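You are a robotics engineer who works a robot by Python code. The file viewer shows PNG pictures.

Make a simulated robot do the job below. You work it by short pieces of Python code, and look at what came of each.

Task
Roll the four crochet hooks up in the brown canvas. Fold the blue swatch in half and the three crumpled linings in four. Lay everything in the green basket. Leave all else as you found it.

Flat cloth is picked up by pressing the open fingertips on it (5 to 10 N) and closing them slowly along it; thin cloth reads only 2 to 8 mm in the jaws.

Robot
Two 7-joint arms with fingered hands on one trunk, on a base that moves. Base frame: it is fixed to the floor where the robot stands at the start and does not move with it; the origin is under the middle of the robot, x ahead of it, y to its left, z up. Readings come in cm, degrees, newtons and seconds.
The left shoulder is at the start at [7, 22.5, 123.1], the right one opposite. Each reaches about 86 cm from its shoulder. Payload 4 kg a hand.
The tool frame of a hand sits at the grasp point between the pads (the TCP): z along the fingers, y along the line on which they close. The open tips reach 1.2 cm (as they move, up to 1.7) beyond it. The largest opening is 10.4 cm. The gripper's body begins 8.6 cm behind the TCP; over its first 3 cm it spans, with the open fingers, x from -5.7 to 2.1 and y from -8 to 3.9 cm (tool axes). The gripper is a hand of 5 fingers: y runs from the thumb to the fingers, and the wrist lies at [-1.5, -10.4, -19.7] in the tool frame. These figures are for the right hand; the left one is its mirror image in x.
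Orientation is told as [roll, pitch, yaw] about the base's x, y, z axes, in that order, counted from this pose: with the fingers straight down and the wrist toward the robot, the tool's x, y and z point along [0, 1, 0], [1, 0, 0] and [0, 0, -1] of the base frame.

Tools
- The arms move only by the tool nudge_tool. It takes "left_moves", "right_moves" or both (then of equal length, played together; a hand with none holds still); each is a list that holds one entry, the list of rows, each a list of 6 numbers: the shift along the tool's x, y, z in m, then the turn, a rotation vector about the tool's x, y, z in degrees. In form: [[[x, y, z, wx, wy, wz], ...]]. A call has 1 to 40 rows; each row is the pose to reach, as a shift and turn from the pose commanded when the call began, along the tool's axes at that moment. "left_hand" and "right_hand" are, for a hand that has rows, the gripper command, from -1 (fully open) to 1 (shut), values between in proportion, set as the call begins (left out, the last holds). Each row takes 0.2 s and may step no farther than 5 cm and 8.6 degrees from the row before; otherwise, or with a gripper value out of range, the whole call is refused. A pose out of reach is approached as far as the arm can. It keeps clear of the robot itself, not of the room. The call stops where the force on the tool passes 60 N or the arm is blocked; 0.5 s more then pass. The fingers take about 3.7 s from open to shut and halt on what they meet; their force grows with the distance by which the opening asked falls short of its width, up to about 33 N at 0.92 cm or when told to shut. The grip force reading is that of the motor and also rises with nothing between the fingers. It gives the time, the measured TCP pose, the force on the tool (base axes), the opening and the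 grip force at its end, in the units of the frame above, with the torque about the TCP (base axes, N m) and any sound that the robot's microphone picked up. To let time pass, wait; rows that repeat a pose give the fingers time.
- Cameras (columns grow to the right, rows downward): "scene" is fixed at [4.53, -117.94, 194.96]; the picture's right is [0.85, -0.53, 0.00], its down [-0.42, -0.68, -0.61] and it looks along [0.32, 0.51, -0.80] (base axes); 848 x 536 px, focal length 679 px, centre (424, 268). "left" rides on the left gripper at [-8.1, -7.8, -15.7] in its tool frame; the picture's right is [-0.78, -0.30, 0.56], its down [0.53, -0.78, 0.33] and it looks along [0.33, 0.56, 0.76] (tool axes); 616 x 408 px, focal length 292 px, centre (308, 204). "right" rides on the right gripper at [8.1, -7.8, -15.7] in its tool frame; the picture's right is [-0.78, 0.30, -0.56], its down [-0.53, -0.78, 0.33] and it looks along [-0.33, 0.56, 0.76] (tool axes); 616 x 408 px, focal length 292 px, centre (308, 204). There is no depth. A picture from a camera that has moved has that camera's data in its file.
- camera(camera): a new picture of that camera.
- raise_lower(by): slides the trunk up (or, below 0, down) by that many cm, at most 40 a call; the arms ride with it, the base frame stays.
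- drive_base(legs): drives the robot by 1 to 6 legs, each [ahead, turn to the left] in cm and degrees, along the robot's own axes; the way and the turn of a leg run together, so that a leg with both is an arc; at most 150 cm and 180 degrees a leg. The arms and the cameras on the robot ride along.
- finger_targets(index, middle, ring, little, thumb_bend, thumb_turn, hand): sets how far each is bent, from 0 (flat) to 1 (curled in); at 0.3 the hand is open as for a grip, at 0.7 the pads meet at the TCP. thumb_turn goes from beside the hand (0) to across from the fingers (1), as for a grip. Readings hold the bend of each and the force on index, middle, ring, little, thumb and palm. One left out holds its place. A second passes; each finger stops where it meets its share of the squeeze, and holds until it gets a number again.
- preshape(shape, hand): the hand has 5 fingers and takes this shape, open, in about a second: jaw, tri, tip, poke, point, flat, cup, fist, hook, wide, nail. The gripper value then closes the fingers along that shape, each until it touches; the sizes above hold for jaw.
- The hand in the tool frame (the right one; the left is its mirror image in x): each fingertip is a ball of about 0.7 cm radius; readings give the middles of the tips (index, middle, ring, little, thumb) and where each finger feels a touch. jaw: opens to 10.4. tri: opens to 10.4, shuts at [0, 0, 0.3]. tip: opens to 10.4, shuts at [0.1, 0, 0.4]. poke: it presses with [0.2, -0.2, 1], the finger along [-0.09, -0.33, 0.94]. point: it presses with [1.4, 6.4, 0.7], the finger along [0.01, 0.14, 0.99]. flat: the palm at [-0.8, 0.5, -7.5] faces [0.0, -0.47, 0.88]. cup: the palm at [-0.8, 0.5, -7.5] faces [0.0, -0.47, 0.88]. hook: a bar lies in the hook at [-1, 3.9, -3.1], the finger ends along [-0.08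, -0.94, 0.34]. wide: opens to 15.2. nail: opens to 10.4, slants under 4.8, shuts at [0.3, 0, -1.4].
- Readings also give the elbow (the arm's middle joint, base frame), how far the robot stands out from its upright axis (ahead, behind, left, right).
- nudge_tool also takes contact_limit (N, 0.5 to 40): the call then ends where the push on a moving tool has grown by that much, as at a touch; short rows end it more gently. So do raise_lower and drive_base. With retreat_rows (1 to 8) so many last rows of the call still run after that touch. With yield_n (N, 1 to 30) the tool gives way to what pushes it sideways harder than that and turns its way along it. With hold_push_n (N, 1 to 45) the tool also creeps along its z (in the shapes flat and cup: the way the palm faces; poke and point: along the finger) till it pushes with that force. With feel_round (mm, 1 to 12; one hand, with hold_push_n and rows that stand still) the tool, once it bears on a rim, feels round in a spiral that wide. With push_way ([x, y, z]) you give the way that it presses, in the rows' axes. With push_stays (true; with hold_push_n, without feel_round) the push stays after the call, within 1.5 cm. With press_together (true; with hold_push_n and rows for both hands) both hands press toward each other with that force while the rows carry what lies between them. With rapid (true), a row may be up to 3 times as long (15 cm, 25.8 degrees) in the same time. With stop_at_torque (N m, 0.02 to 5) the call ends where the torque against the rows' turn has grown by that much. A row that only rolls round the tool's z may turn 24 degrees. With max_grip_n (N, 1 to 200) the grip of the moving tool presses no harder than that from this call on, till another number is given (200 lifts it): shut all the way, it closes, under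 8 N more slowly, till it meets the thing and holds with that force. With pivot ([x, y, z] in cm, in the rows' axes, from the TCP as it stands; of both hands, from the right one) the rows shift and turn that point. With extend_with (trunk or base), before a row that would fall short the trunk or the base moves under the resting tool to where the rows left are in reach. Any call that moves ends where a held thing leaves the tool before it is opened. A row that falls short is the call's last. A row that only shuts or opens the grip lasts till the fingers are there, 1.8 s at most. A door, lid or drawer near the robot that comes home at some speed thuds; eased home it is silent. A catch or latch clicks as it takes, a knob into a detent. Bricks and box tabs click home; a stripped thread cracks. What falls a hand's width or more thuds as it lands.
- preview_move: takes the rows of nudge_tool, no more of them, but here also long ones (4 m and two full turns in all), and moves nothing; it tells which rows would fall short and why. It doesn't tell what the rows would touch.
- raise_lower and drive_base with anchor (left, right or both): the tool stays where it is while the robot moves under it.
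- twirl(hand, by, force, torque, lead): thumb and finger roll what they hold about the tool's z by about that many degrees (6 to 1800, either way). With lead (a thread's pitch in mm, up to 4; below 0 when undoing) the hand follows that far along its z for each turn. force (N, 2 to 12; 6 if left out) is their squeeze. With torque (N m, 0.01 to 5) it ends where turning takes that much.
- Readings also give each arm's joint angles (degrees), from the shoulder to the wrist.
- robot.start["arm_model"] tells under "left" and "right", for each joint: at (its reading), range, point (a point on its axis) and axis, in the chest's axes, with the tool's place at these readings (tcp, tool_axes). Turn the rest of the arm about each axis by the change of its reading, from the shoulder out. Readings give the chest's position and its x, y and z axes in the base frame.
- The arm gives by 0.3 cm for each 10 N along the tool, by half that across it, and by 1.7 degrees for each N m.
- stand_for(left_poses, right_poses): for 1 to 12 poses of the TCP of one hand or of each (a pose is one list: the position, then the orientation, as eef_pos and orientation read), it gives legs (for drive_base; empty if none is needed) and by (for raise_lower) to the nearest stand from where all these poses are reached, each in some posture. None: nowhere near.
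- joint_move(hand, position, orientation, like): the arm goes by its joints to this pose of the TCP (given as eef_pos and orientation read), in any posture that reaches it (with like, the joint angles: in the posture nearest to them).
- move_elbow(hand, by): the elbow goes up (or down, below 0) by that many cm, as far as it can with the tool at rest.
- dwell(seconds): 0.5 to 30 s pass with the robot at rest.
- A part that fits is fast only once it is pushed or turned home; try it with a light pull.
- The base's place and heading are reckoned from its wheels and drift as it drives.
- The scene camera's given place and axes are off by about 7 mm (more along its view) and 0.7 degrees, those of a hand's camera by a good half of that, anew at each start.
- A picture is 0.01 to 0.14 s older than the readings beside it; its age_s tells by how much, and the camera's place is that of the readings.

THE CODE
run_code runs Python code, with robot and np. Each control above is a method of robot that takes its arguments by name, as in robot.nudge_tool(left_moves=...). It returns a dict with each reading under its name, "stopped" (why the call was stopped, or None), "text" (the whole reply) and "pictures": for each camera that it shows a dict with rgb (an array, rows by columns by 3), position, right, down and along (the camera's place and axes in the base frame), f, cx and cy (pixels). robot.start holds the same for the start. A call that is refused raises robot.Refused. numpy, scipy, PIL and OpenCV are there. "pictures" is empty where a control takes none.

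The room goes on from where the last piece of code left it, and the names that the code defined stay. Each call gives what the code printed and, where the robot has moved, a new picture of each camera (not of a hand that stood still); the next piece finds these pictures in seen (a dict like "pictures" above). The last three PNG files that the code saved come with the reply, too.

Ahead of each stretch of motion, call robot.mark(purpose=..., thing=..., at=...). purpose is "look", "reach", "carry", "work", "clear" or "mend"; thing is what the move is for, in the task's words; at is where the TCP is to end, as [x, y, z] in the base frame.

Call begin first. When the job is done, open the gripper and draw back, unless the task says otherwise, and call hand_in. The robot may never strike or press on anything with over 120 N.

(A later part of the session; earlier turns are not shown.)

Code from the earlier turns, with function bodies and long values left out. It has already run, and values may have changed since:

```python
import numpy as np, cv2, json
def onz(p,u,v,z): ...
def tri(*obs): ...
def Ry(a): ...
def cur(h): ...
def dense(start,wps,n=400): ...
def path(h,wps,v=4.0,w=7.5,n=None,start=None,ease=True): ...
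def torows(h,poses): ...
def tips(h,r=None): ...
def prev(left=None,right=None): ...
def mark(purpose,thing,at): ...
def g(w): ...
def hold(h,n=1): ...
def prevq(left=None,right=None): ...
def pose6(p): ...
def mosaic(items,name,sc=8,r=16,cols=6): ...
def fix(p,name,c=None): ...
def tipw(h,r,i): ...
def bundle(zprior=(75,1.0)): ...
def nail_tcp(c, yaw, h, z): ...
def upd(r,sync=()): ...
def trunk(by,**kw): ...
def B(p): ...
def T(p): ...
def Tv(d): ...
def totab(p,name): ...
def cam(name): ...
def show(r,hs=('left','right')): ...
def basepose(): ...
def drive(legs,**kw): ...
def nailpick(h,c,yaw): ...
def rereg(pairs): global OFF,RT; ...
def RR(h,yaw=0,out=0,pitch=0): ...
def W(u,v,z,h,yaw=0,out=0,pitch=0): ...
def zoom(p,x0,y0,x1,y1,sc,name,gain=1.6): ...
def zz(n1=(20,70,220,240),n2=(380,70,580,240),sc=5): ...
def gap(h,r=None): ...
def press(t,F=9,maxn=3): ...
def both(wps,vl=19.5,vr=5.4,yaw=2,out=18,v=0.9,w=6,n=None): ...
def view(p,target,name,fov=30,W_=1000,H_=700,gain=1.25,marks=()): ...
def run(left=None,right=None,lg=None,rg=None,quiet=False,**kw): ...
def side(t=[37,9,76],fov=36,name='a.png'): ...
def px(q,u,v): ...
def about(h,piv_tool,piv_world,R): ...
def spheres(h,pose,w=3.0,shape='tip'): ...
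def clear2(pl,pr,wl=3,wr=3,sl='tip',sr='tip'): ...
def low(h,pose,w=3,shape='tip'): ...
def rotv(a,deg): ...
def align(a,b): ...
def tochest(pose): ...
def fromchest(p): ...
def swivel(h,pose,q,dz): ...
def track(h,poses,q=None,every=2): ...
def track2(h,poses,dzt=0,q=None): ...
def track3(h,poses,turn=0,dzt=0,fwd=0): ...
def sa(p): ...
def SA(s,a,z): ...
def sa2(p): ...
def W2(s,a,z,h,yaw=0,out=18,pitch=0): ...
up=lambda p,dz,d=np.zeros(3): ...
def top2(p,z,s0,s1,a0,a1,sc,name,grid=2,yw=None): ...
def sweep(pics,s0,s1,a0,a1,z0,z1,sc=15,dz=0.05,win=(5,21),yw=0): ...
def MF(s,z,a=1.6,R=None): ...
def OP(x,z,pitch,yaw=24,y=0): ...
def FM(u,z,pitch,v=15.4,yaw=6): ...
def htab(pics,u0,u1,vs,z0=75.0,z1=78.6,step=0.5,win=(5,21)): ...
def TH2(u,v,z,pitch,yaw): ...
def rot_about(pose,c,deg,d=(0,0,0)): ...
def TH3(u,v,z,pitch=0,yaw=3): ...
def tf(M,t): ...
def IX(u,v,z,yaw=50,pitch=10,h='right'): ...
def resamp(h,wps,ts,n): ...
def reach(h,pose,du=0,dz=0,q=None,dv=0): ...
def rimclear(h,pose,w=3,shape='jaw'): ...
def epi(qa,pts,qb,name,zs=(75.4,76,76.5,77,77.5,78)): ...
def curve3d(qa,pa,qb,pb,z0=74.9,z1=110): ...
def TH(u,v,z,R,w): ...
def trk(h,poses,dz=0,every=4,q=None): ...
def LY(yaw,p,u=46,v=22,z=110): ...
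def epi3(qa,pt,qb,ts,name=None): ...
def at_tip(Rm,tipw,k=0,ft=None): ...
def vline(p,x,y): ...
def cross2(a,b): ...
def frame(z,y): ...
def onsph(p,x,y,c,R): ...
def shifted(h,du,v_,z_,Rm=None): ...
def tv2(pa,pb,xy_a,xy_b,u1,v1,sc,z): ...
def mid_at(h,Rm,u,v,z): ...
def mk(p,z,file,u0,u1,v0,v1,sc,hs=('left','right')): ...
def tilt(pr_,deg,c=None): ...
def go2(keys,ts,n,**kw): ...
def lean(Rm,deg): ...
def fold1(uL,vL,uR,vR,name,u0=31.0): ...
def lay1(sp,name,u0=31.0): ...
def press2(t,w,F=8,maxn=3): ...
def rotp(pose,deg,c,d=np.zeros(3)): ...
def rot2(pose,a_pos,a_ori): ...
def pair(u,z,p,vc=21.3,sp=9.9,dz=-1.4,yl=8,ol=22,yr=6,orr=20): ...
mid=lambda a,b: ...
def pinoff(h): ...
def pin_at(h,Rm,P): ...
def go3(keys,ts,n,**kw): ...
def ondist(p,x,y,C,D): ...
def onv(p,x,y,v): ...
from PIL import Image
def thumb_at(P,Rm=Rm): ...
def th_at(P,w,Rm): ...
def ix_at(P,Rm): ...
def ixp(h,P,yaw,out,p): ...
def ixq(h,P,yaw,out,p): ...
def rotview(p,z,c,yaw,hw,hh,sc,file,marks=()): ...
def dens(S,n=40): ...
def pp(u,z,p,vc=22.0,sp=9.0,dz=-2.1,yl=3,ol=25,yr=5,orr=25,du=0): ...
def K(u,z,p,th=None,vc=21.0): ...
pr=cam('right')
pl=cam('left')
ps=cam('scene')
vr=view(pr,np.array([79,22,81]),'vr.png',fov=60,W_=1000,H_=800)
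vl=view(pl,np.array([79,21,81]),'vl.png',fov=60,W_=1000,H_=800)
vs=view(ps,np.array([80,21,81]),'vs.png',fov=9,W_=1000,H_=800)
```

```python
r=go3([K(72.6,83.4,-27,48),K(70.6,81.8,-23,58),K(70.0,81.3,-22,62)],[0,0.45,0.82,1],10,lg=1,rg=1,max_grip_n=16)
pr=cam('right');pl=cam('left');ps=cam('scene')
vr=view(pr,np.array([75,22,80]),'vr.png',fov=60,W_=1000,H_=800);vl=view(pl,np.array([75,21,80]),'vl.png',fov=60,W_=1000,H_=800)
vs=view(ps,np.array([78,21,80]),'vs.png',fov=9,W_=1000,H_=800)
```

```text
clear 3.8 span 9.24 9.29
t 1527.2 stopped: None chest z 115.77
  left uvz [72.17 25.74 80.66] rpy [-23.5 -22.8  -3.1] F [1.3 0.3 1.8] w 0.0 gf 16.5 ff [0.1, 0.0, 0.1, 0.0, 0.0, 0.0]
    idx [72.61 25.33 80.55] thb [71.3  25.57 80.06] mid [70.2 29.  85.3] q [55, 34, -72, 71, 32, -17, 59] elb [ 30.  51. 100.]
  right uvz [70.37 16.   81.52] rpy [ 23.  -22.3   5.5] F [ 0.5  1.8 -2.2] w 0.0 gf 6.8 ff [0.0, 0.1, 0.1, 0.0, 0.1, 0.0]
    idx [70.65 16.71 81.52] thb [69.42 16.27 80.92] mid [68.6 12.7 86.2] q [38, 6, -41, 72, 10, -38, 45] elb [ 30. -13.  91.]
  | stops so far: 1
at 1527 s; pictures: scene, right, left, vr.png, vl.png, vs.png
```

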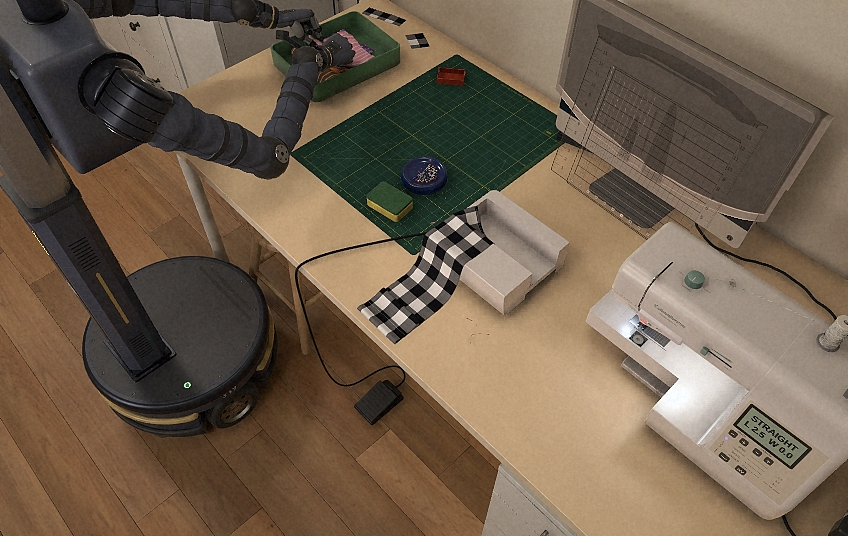

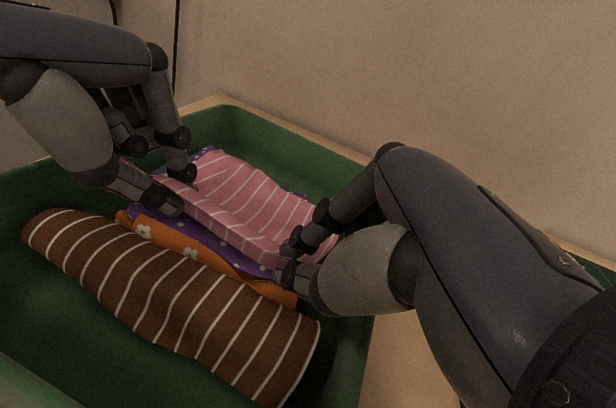

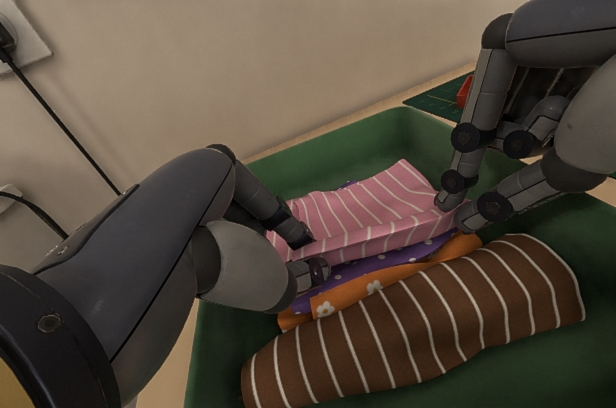

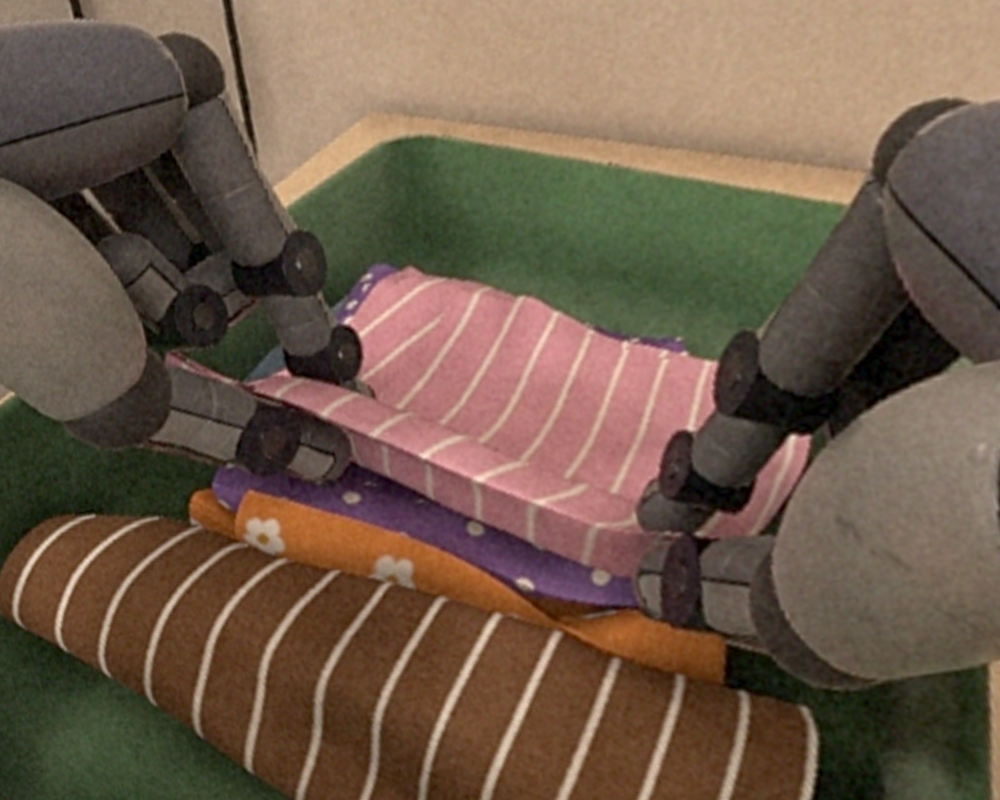

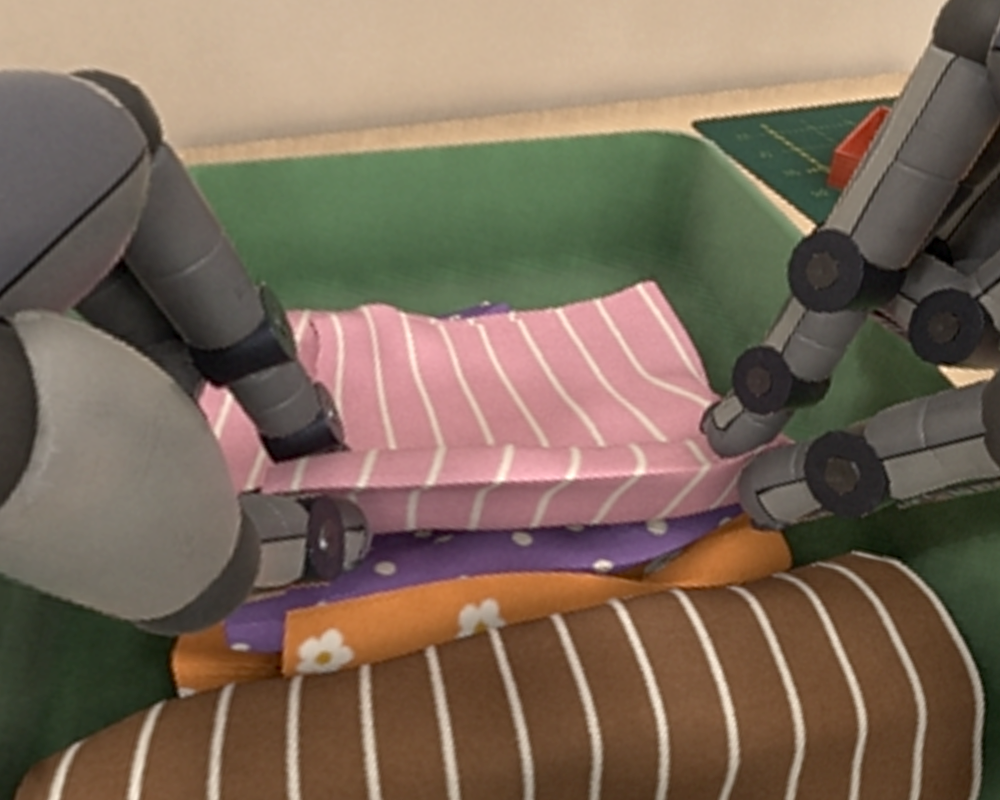

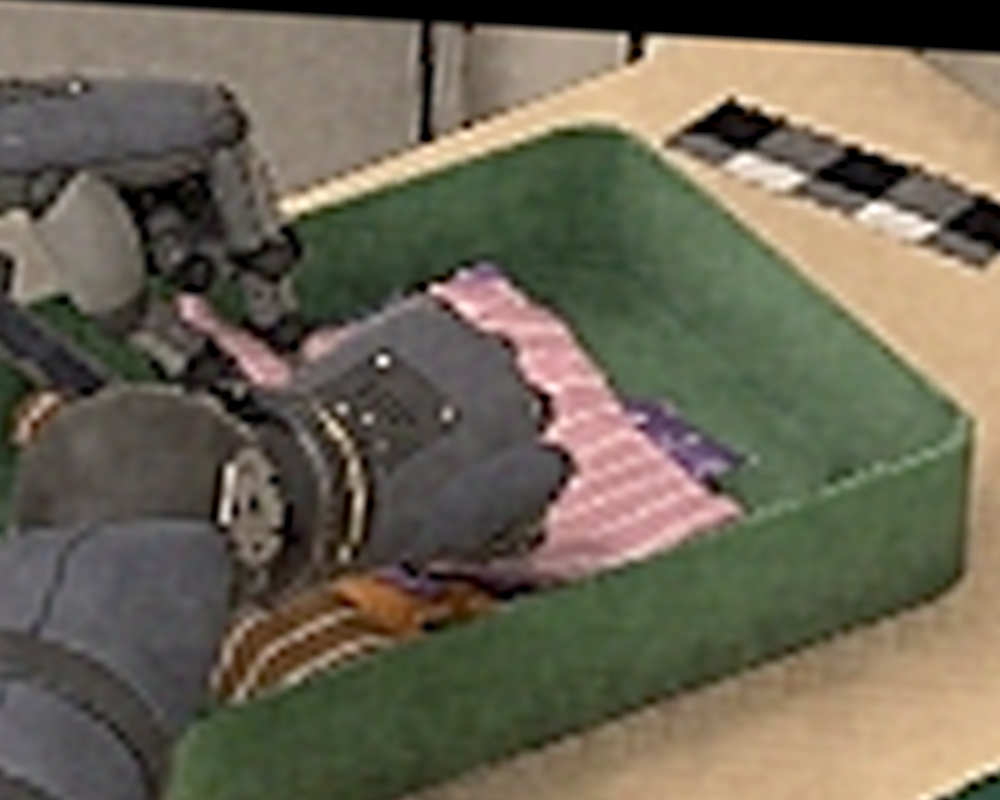

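```python
L=cur('left');Rr=cur('right')
HL=W(66,31,91,'left',12,20,-20);HR=W(66,12,91,'right',12,22,-20)
mark('clear','pink lining',HR[0])
wl=[L,up(L,1.3,np.array([-1.0,0.5,0])),up(L,3,np.array([-3.2,2.2,0])),up(L,7,np.array([-5,4.2,0])),HL]
wr=[Rr,up(Rr,1.0,np.array([-0.6,-0.4,0])),up(Rr,2.8,np.array([-2.2,-1.6,0])),up(Rr,6.5,np.array([-3.5,-3,0])),HR]
ts=[0,0.36,0.6,0.82,1]
pl_=resamp('left',wl,ts,20);pr_=resamp('right',wr,ts,20)
print(min(rimclear('left',p,4.2,'tip') for p in pl_),min(rimclear('right',p,4.2,'tip') for p in pr_),min(clear2(a,b,4,4)[0] for a,b in zip(pl_,pr_)))
r=run(left=pl_,right=pr_,lg=g(4.4),rg=g(3.6))
pr=cam('right');pl=cam('left');ps=cam('scene')
vr=view(pr,np.array([75,22,79]),'vr.png',fov=50,W_=1200,H_=900);vl=view(pl,np.array([75,21,79]),'vl.png',fov=50,W_=1200,H_=900)
vs=view(ps,np.array([76,21,80]),'vs.png',fov=9,W_=1000,H_=800)
```

```text
0.7 1.3 3.8
t 1532.3 stopped: None chest z 115.85
  left uvz [65.96 30.94 90.95] rpy [-15.3 -20.1 -12.6] F [0.9 0.5 0.5] w 4.38 gf 0.0 ff [0.0, 0.0, 0.1, 0.0, 0.0, 0.0]
    idx [68.72 30.25 91.57] thb [63.31 31.49 89.6 ] mid [64.6 33.5 94.8] q [70, 53, -81, 94, 53, -27, 45] elb [ 27.  59. 109.]
  right uvz [65.98 11.97 90.89] rpy [ 17.7 -19.5  12.5] F [-0.1  1.4 -1.4] w 3.72 gf 0.0 ff [0.0, 0.1, 0.0, 0.1, 0.0, 0.0]
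    idx [68.33 12.63 91.38] thb [63.58 11.47 89.8 ] mid [64.7  9.3 94.8] q [42, 16, -41, 94, 23, -58, 39] elb [ 31. -19.  93.]
  | stops so far: 1
at 1532 s; pictures: scene, right, left, vr.png, vl.png, vs.png
```

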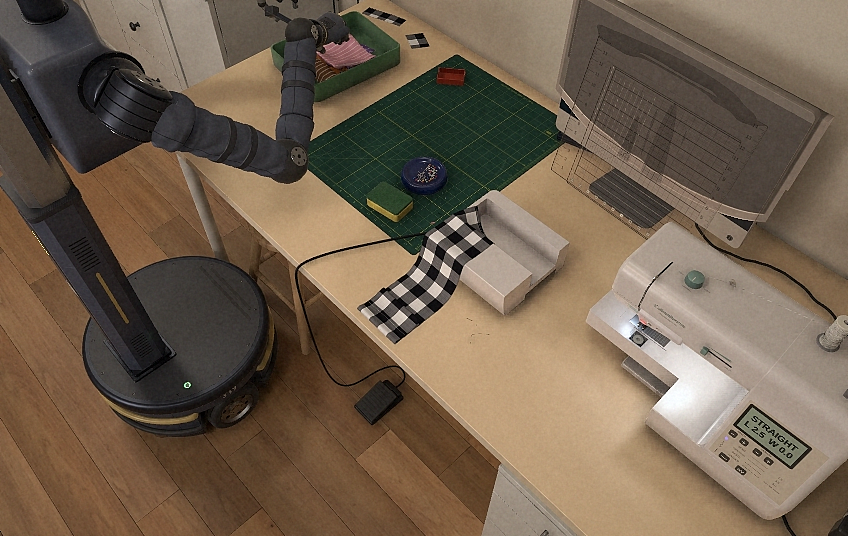

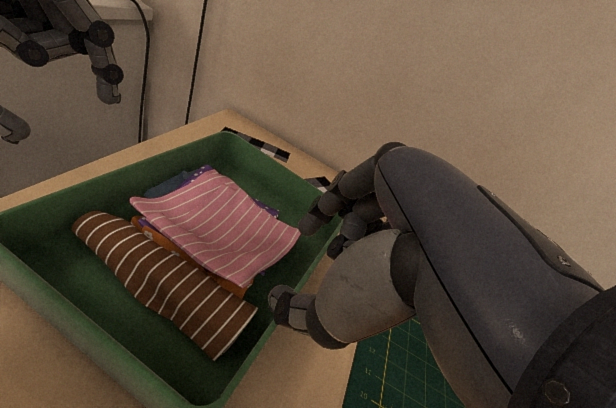

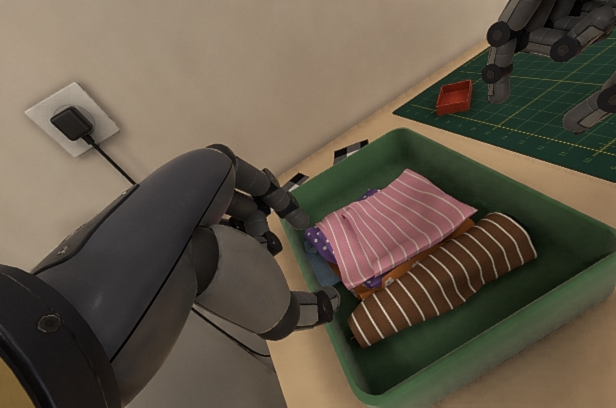

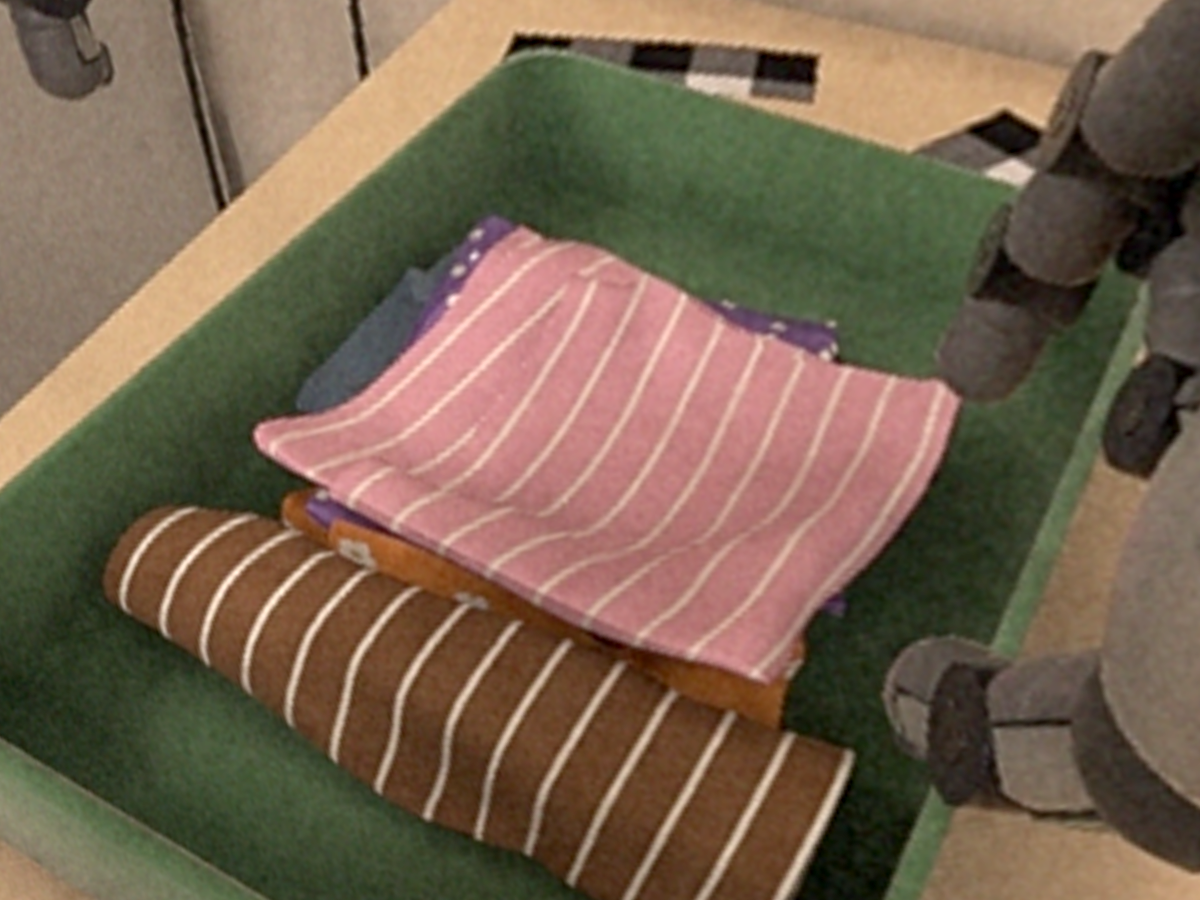

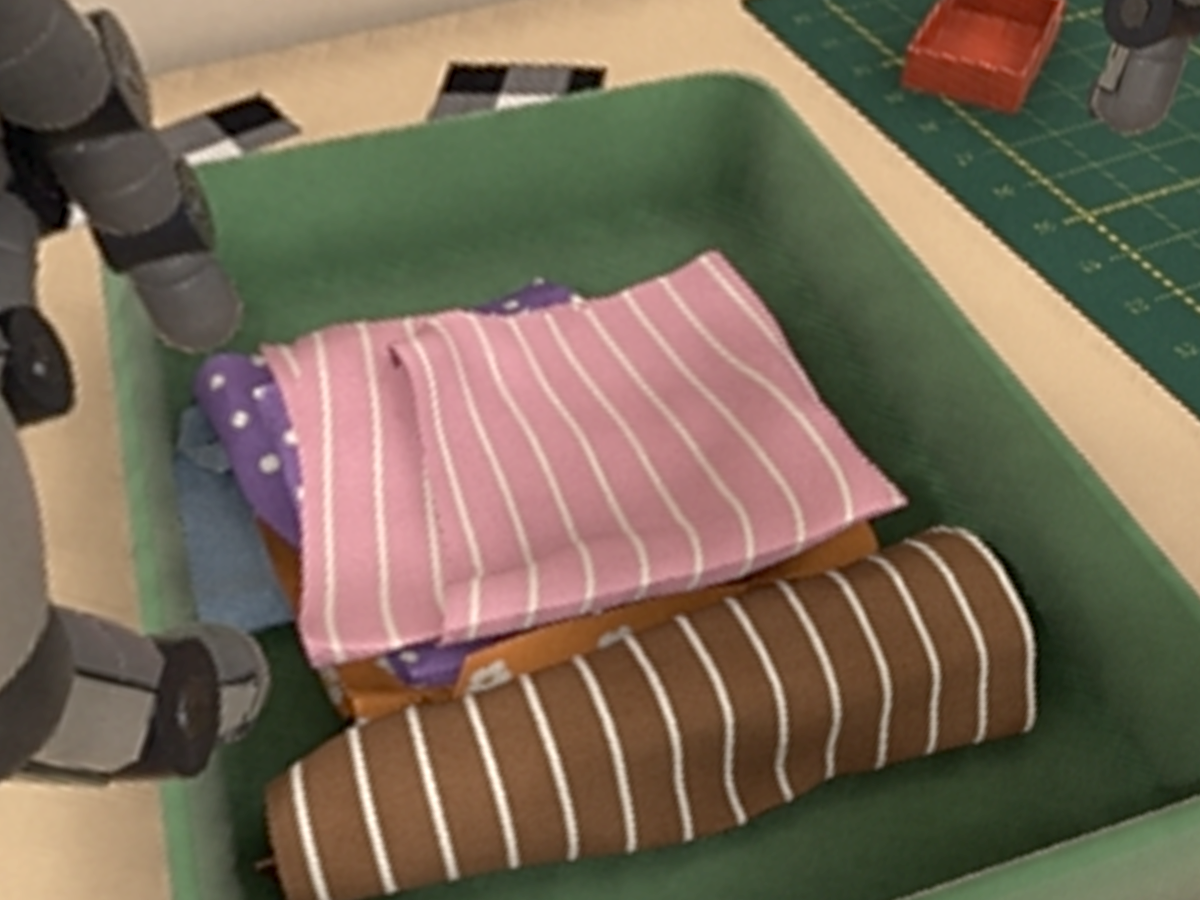

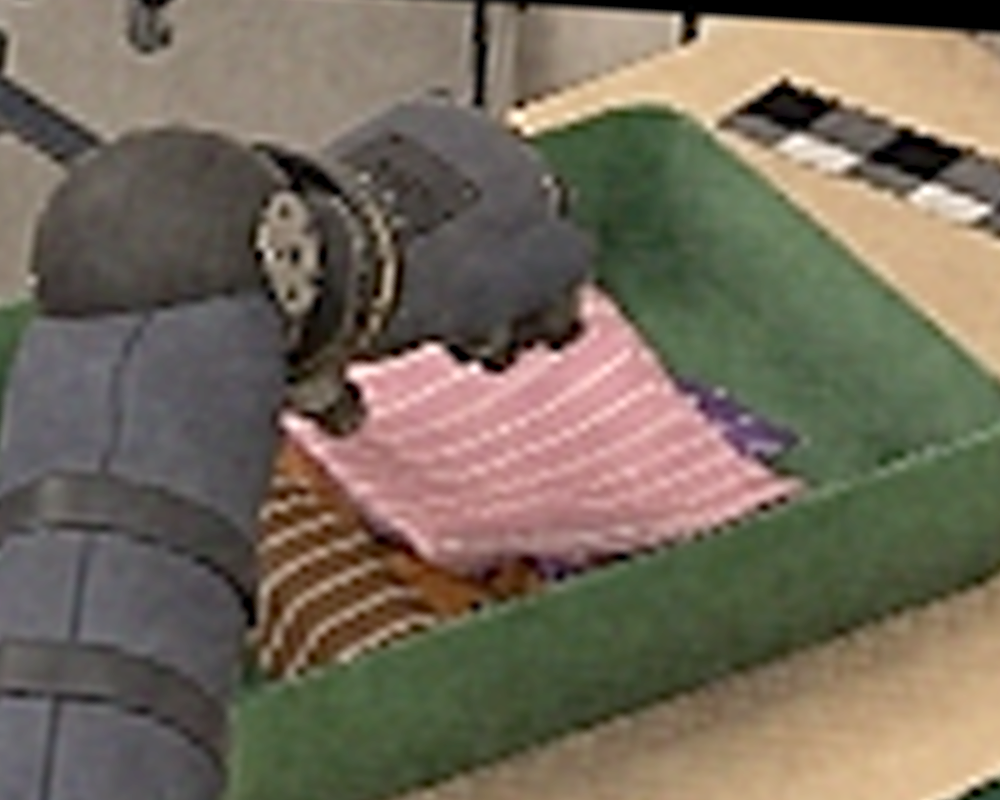

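```python
print('near-left',tri((vr,256,432),(vl,313,665)))
print('near-right',tri((vr,768,682),(vl,906,502)))
print('far-right',tri((vr,955,392),(vl,718,251)))
print('far-left lower',tri((vr,521,226),(vl,262,346)))
print('top corner',tri((vr,580,275),(vl,392,346)))
print('fold mid',tri((vr,490,573),(vl,587,610)))
s0=robot.start['pictures']['scene']['rgb'].astype(float);s1=ps['rgb'].astype(float)
Image.fromarray(np.vstack([s0,s1]).astype('u1')).resize((1272,1608)).save('cmp.png')
s1n=s1*(s0.mean((0,1))/s1.mean((0,1)))
d=cv2.GaussianBlur(np.abs(cv2.GaussianBlur(s0,(0,0),1)-cv2.GaussianBlur(s1n,(0,0),1)).max(2),(0,0),0.8)
Image.fromarray(np.clip(d*5,0,255).astype('u1')).resize((1696,1072)).save('d.png')
```

```text
near-left (array([70.57, 29.92, 79.99]), [0.2, 0.2])
near-right (array([69.23, 15.13, 80.3 ]), [0.03, 0.03])
far-right (array([81.88, 14.01, 78.74]), [0.15, 0.15])
far-left lower (array([82.84, 28.62, 78.99]), [0.04, 0.04])
top corner (array([80.33, 25.25, 79.93]), [0.06, 0.06])
fold mid (array([70.75, 23.08, 77.99]), [0.04, 0.04])
at 1532 s; pictures: cmp.png, d.png
```

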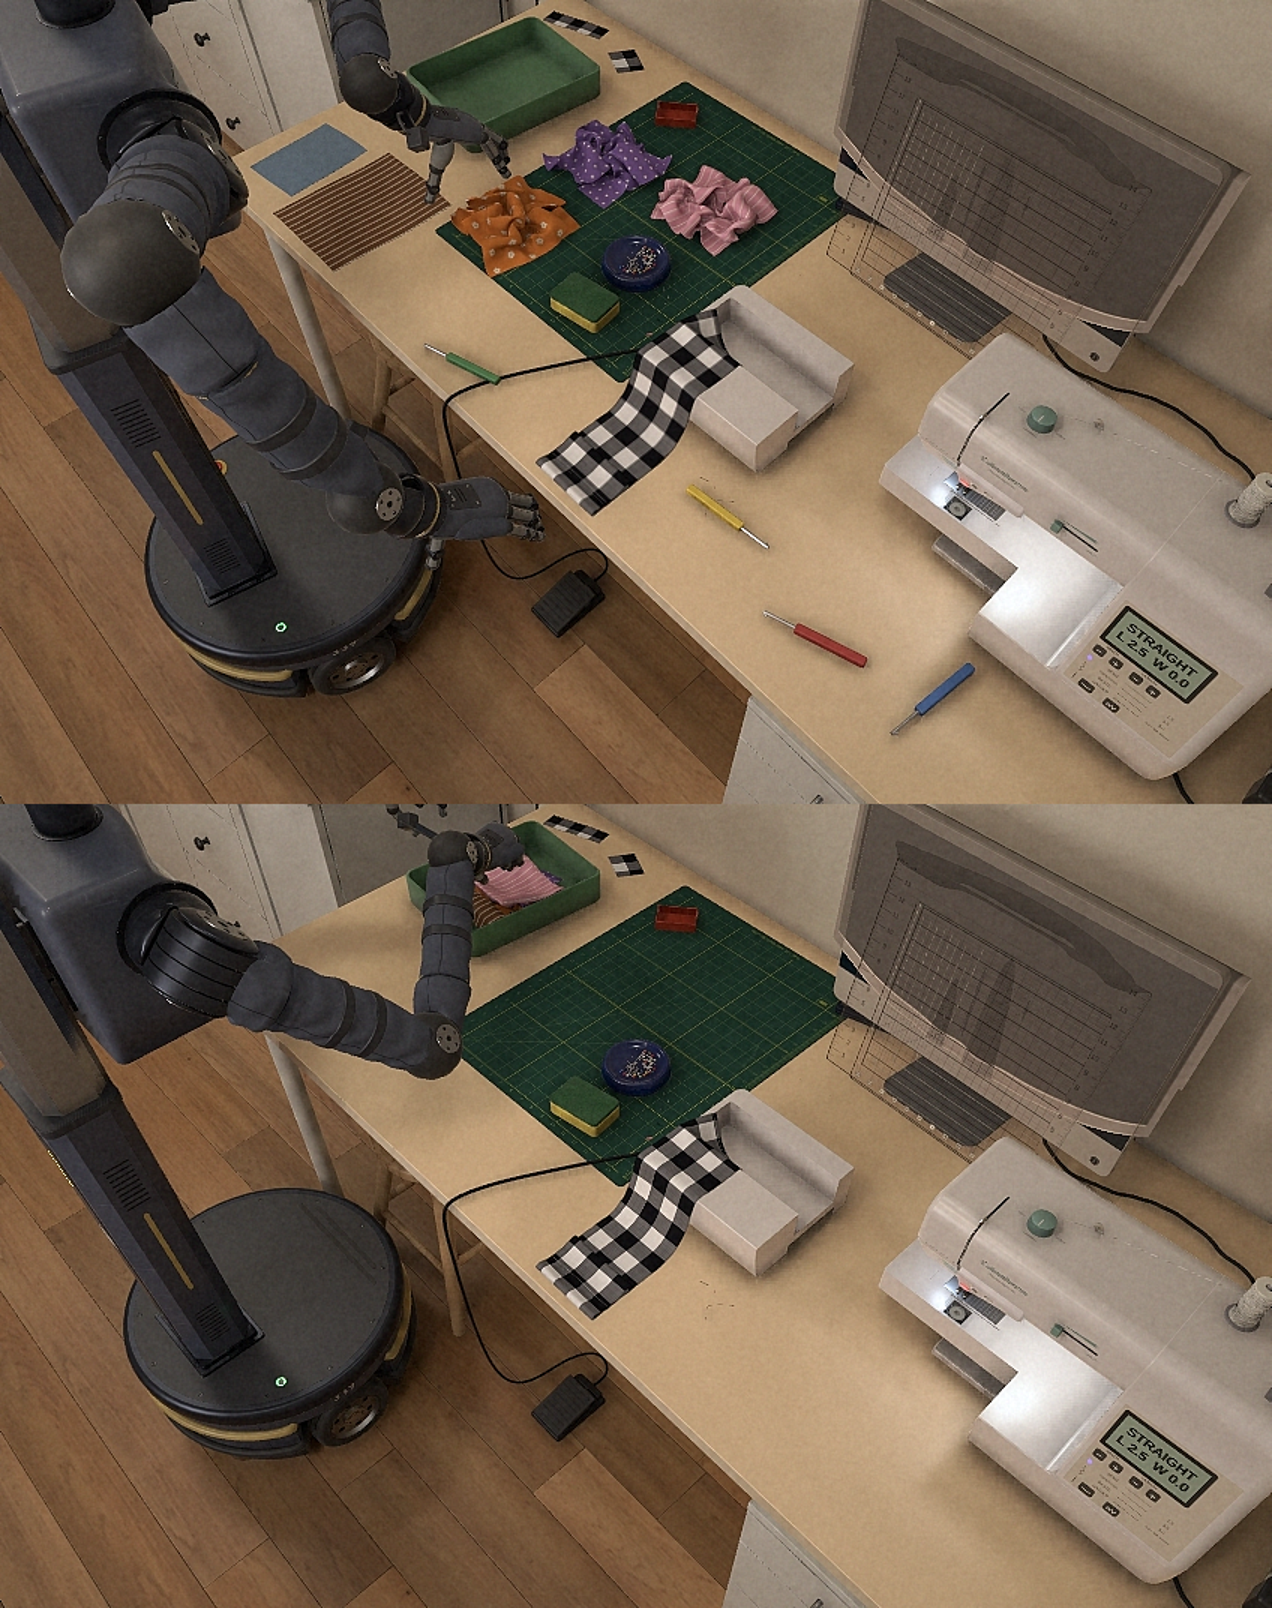

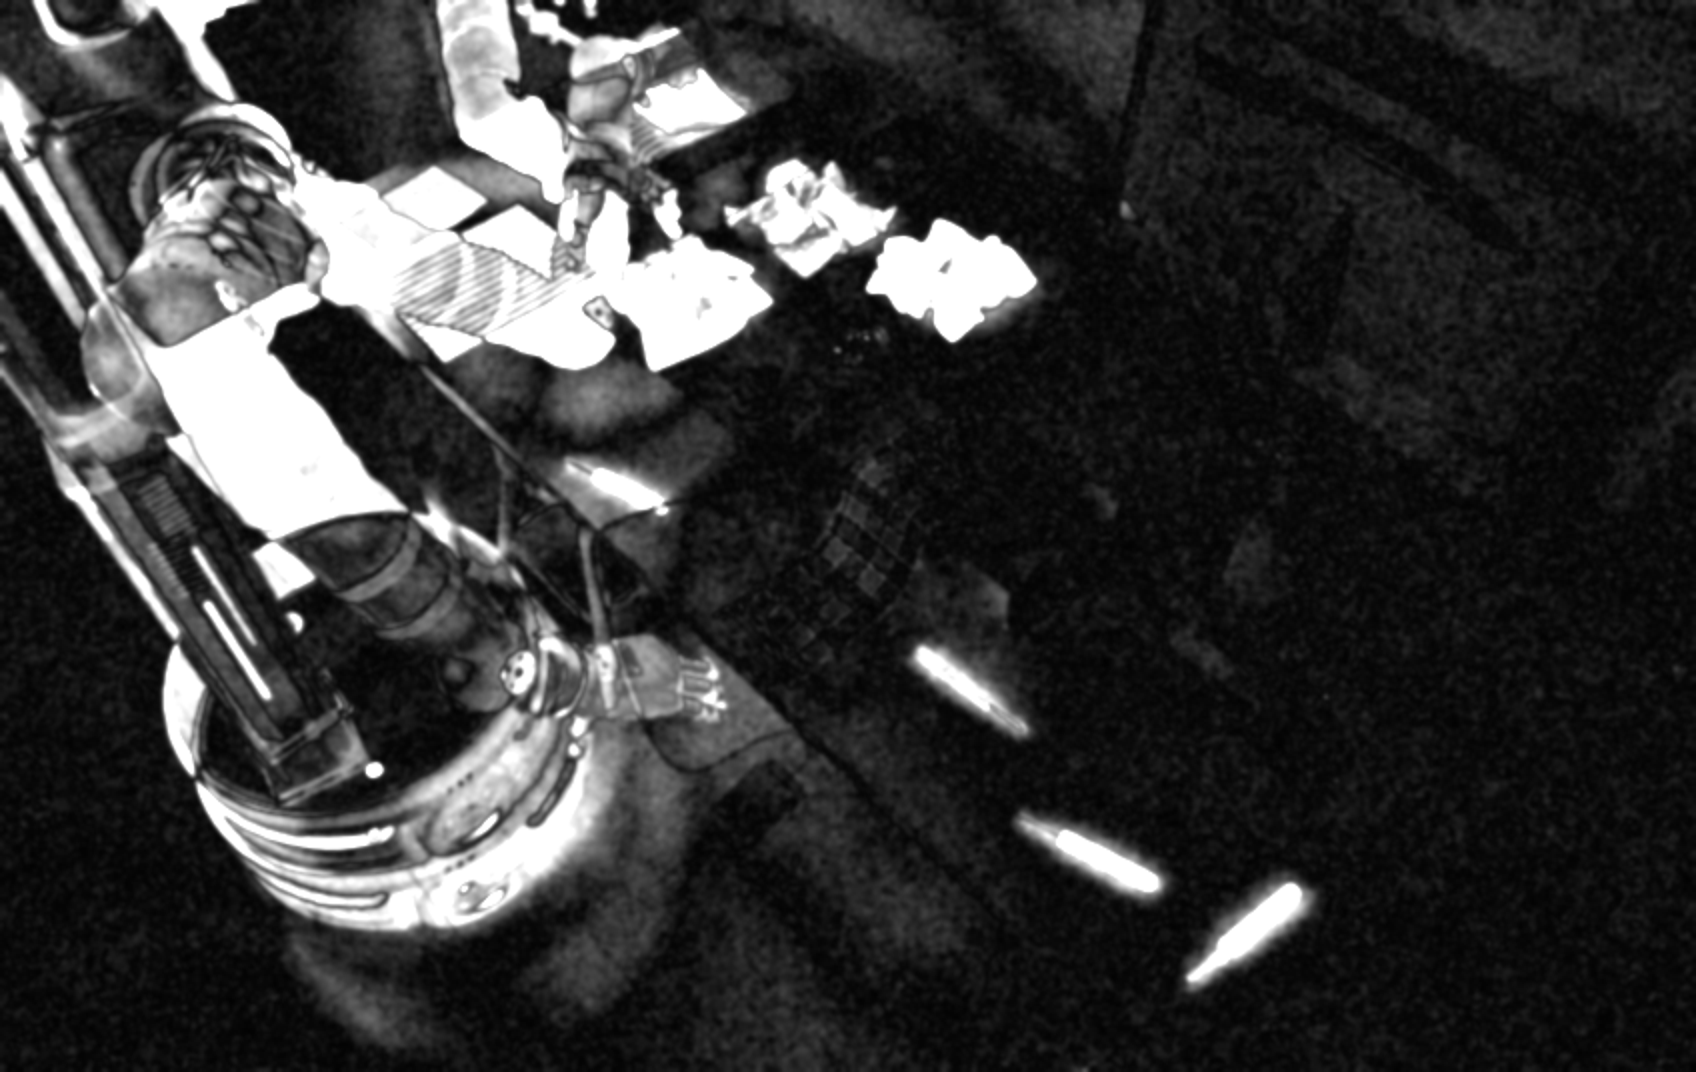

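```python
def avg(name,n=6):
    p=cam(name);acc=p['rgb'].astype(float)
    for k in range(n-1): acc+=cam(name)['rgb']
    p=dict(p);p['rgb']=(acc/n).astype('u1');return p
pl=avg('left');pr=avg('right')
vl=view(pl,np.array([81,26,79.5]),'vl.png',fov=16,W_=1000,H_=750,gain=1.1);vr=view(pr,np.array([81,26,79.5]),'vr.png',fov=16,W_=1000,H_=750,gain=1.1)
```

```text
at 1532 s; pictures: vl.png, vr.png
```

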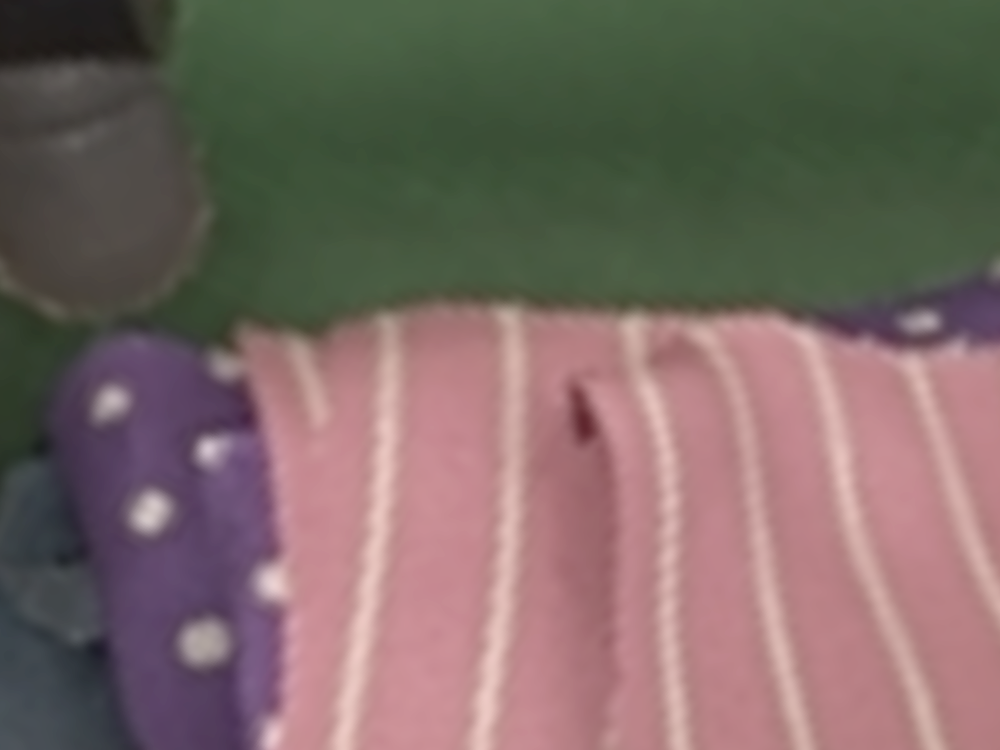

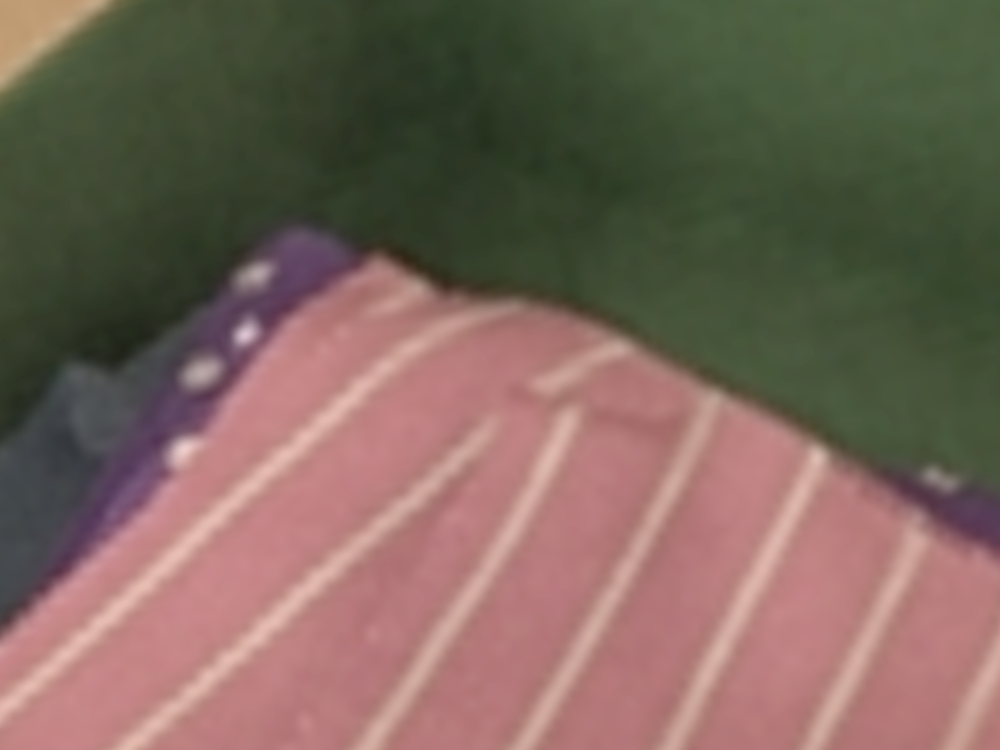

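```python
HL=W(50,38,98,'left',20,15,-15);HR=W(50,-2,98,'right',20,15,-15)
mark('clear','green basket',HR[0])
pl_=path('left',[HL],n=14);pr_=path('right',[HR],n=14)
trk('left',pl_,every=13);trk('right',pr_,every=13)
print(min(clear2(a,b,10,10)[0] for a,b in zip(pl_,pr_)),min(rimclear('left',p,10,'tip') for p in pl_),min(rimclear('right',p,10,'tip') for p in pr_))
r=run(left=pl_,right=pr_,lg=-1,rg=-1)
pl=avg('left',3);pr=avg('right',3);ps=avg('scene',3)
vr=view(pr,np.array([73,22,78]),'vr.png',fov=42,W_=1200,H_=900);vl=view(pl,np.array([73,22,78]),'vl.png',fov=45,W_=1200,H_=900)
vs=view(ps,np.array([74,21,79]),'vs.png',fov=10,W_=1100,H_=800)
```

```text
0 [ 71  53 -82  95  56 -28  43] err 0.0 elb(chest) [27. 48. -7.] wr [ 52.  29. -11.]
13 [ 79  82 -81 123  76 -38  27] err 0.0 elb(chest) [14. 55. -1.] wr [38. 36. -2.]
0 [ 42  17 -41  95  24 -59  39] err 0.0 elb(chest) [ 30. -31. -23.] wr [ 51. -11. -11.]
13 [ 35  46 -28 133  46 -78  39] err 0.0 elb(chest) [ 22. -45. -18.] wr [ 36. -23.  -2.]
13.1 7.1 7.1
t 1535.4 stopped: None chest z 115.83
  left uvz [49.79 37.83 97.8 ] rpy [ -9.6 -14.8 -20.2] F [0.4 0.7 1.6] w 9.02 gf 0.1 ff [0.0, 0.0, 0.0, 0.1, 0.0, 0.1]
    idx [55.07 35.75 99.09] thb [44.43 39.73 96.16] mid [ 49.  40. 102.] q [75, 82, -78, 124, 73, -37, 29] elb [ 12.  66. 115.]
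  right uvz [49.97 -2.03 97.92] rpy [  9.9 -14.2  20.5] F [ 0.5  0.2 -1.1] w 9.28 gf 0.1 ff [0.1, 0.1, 0.0, 0.1, 0.0, 0.0]
    idx [5.528e+01 1.000e-02 9.911e+01] thb [44.58 -3.99 96.34] mid [ 49.2  -4.1 102.2] q [35, 46, -28, 133, 46, -77, 39] elb [ 24. -34.  98.]
  | stops so far: 1
at 1537 s; pictures: scene, right, left, vr.png, vl.png, vs.png
```

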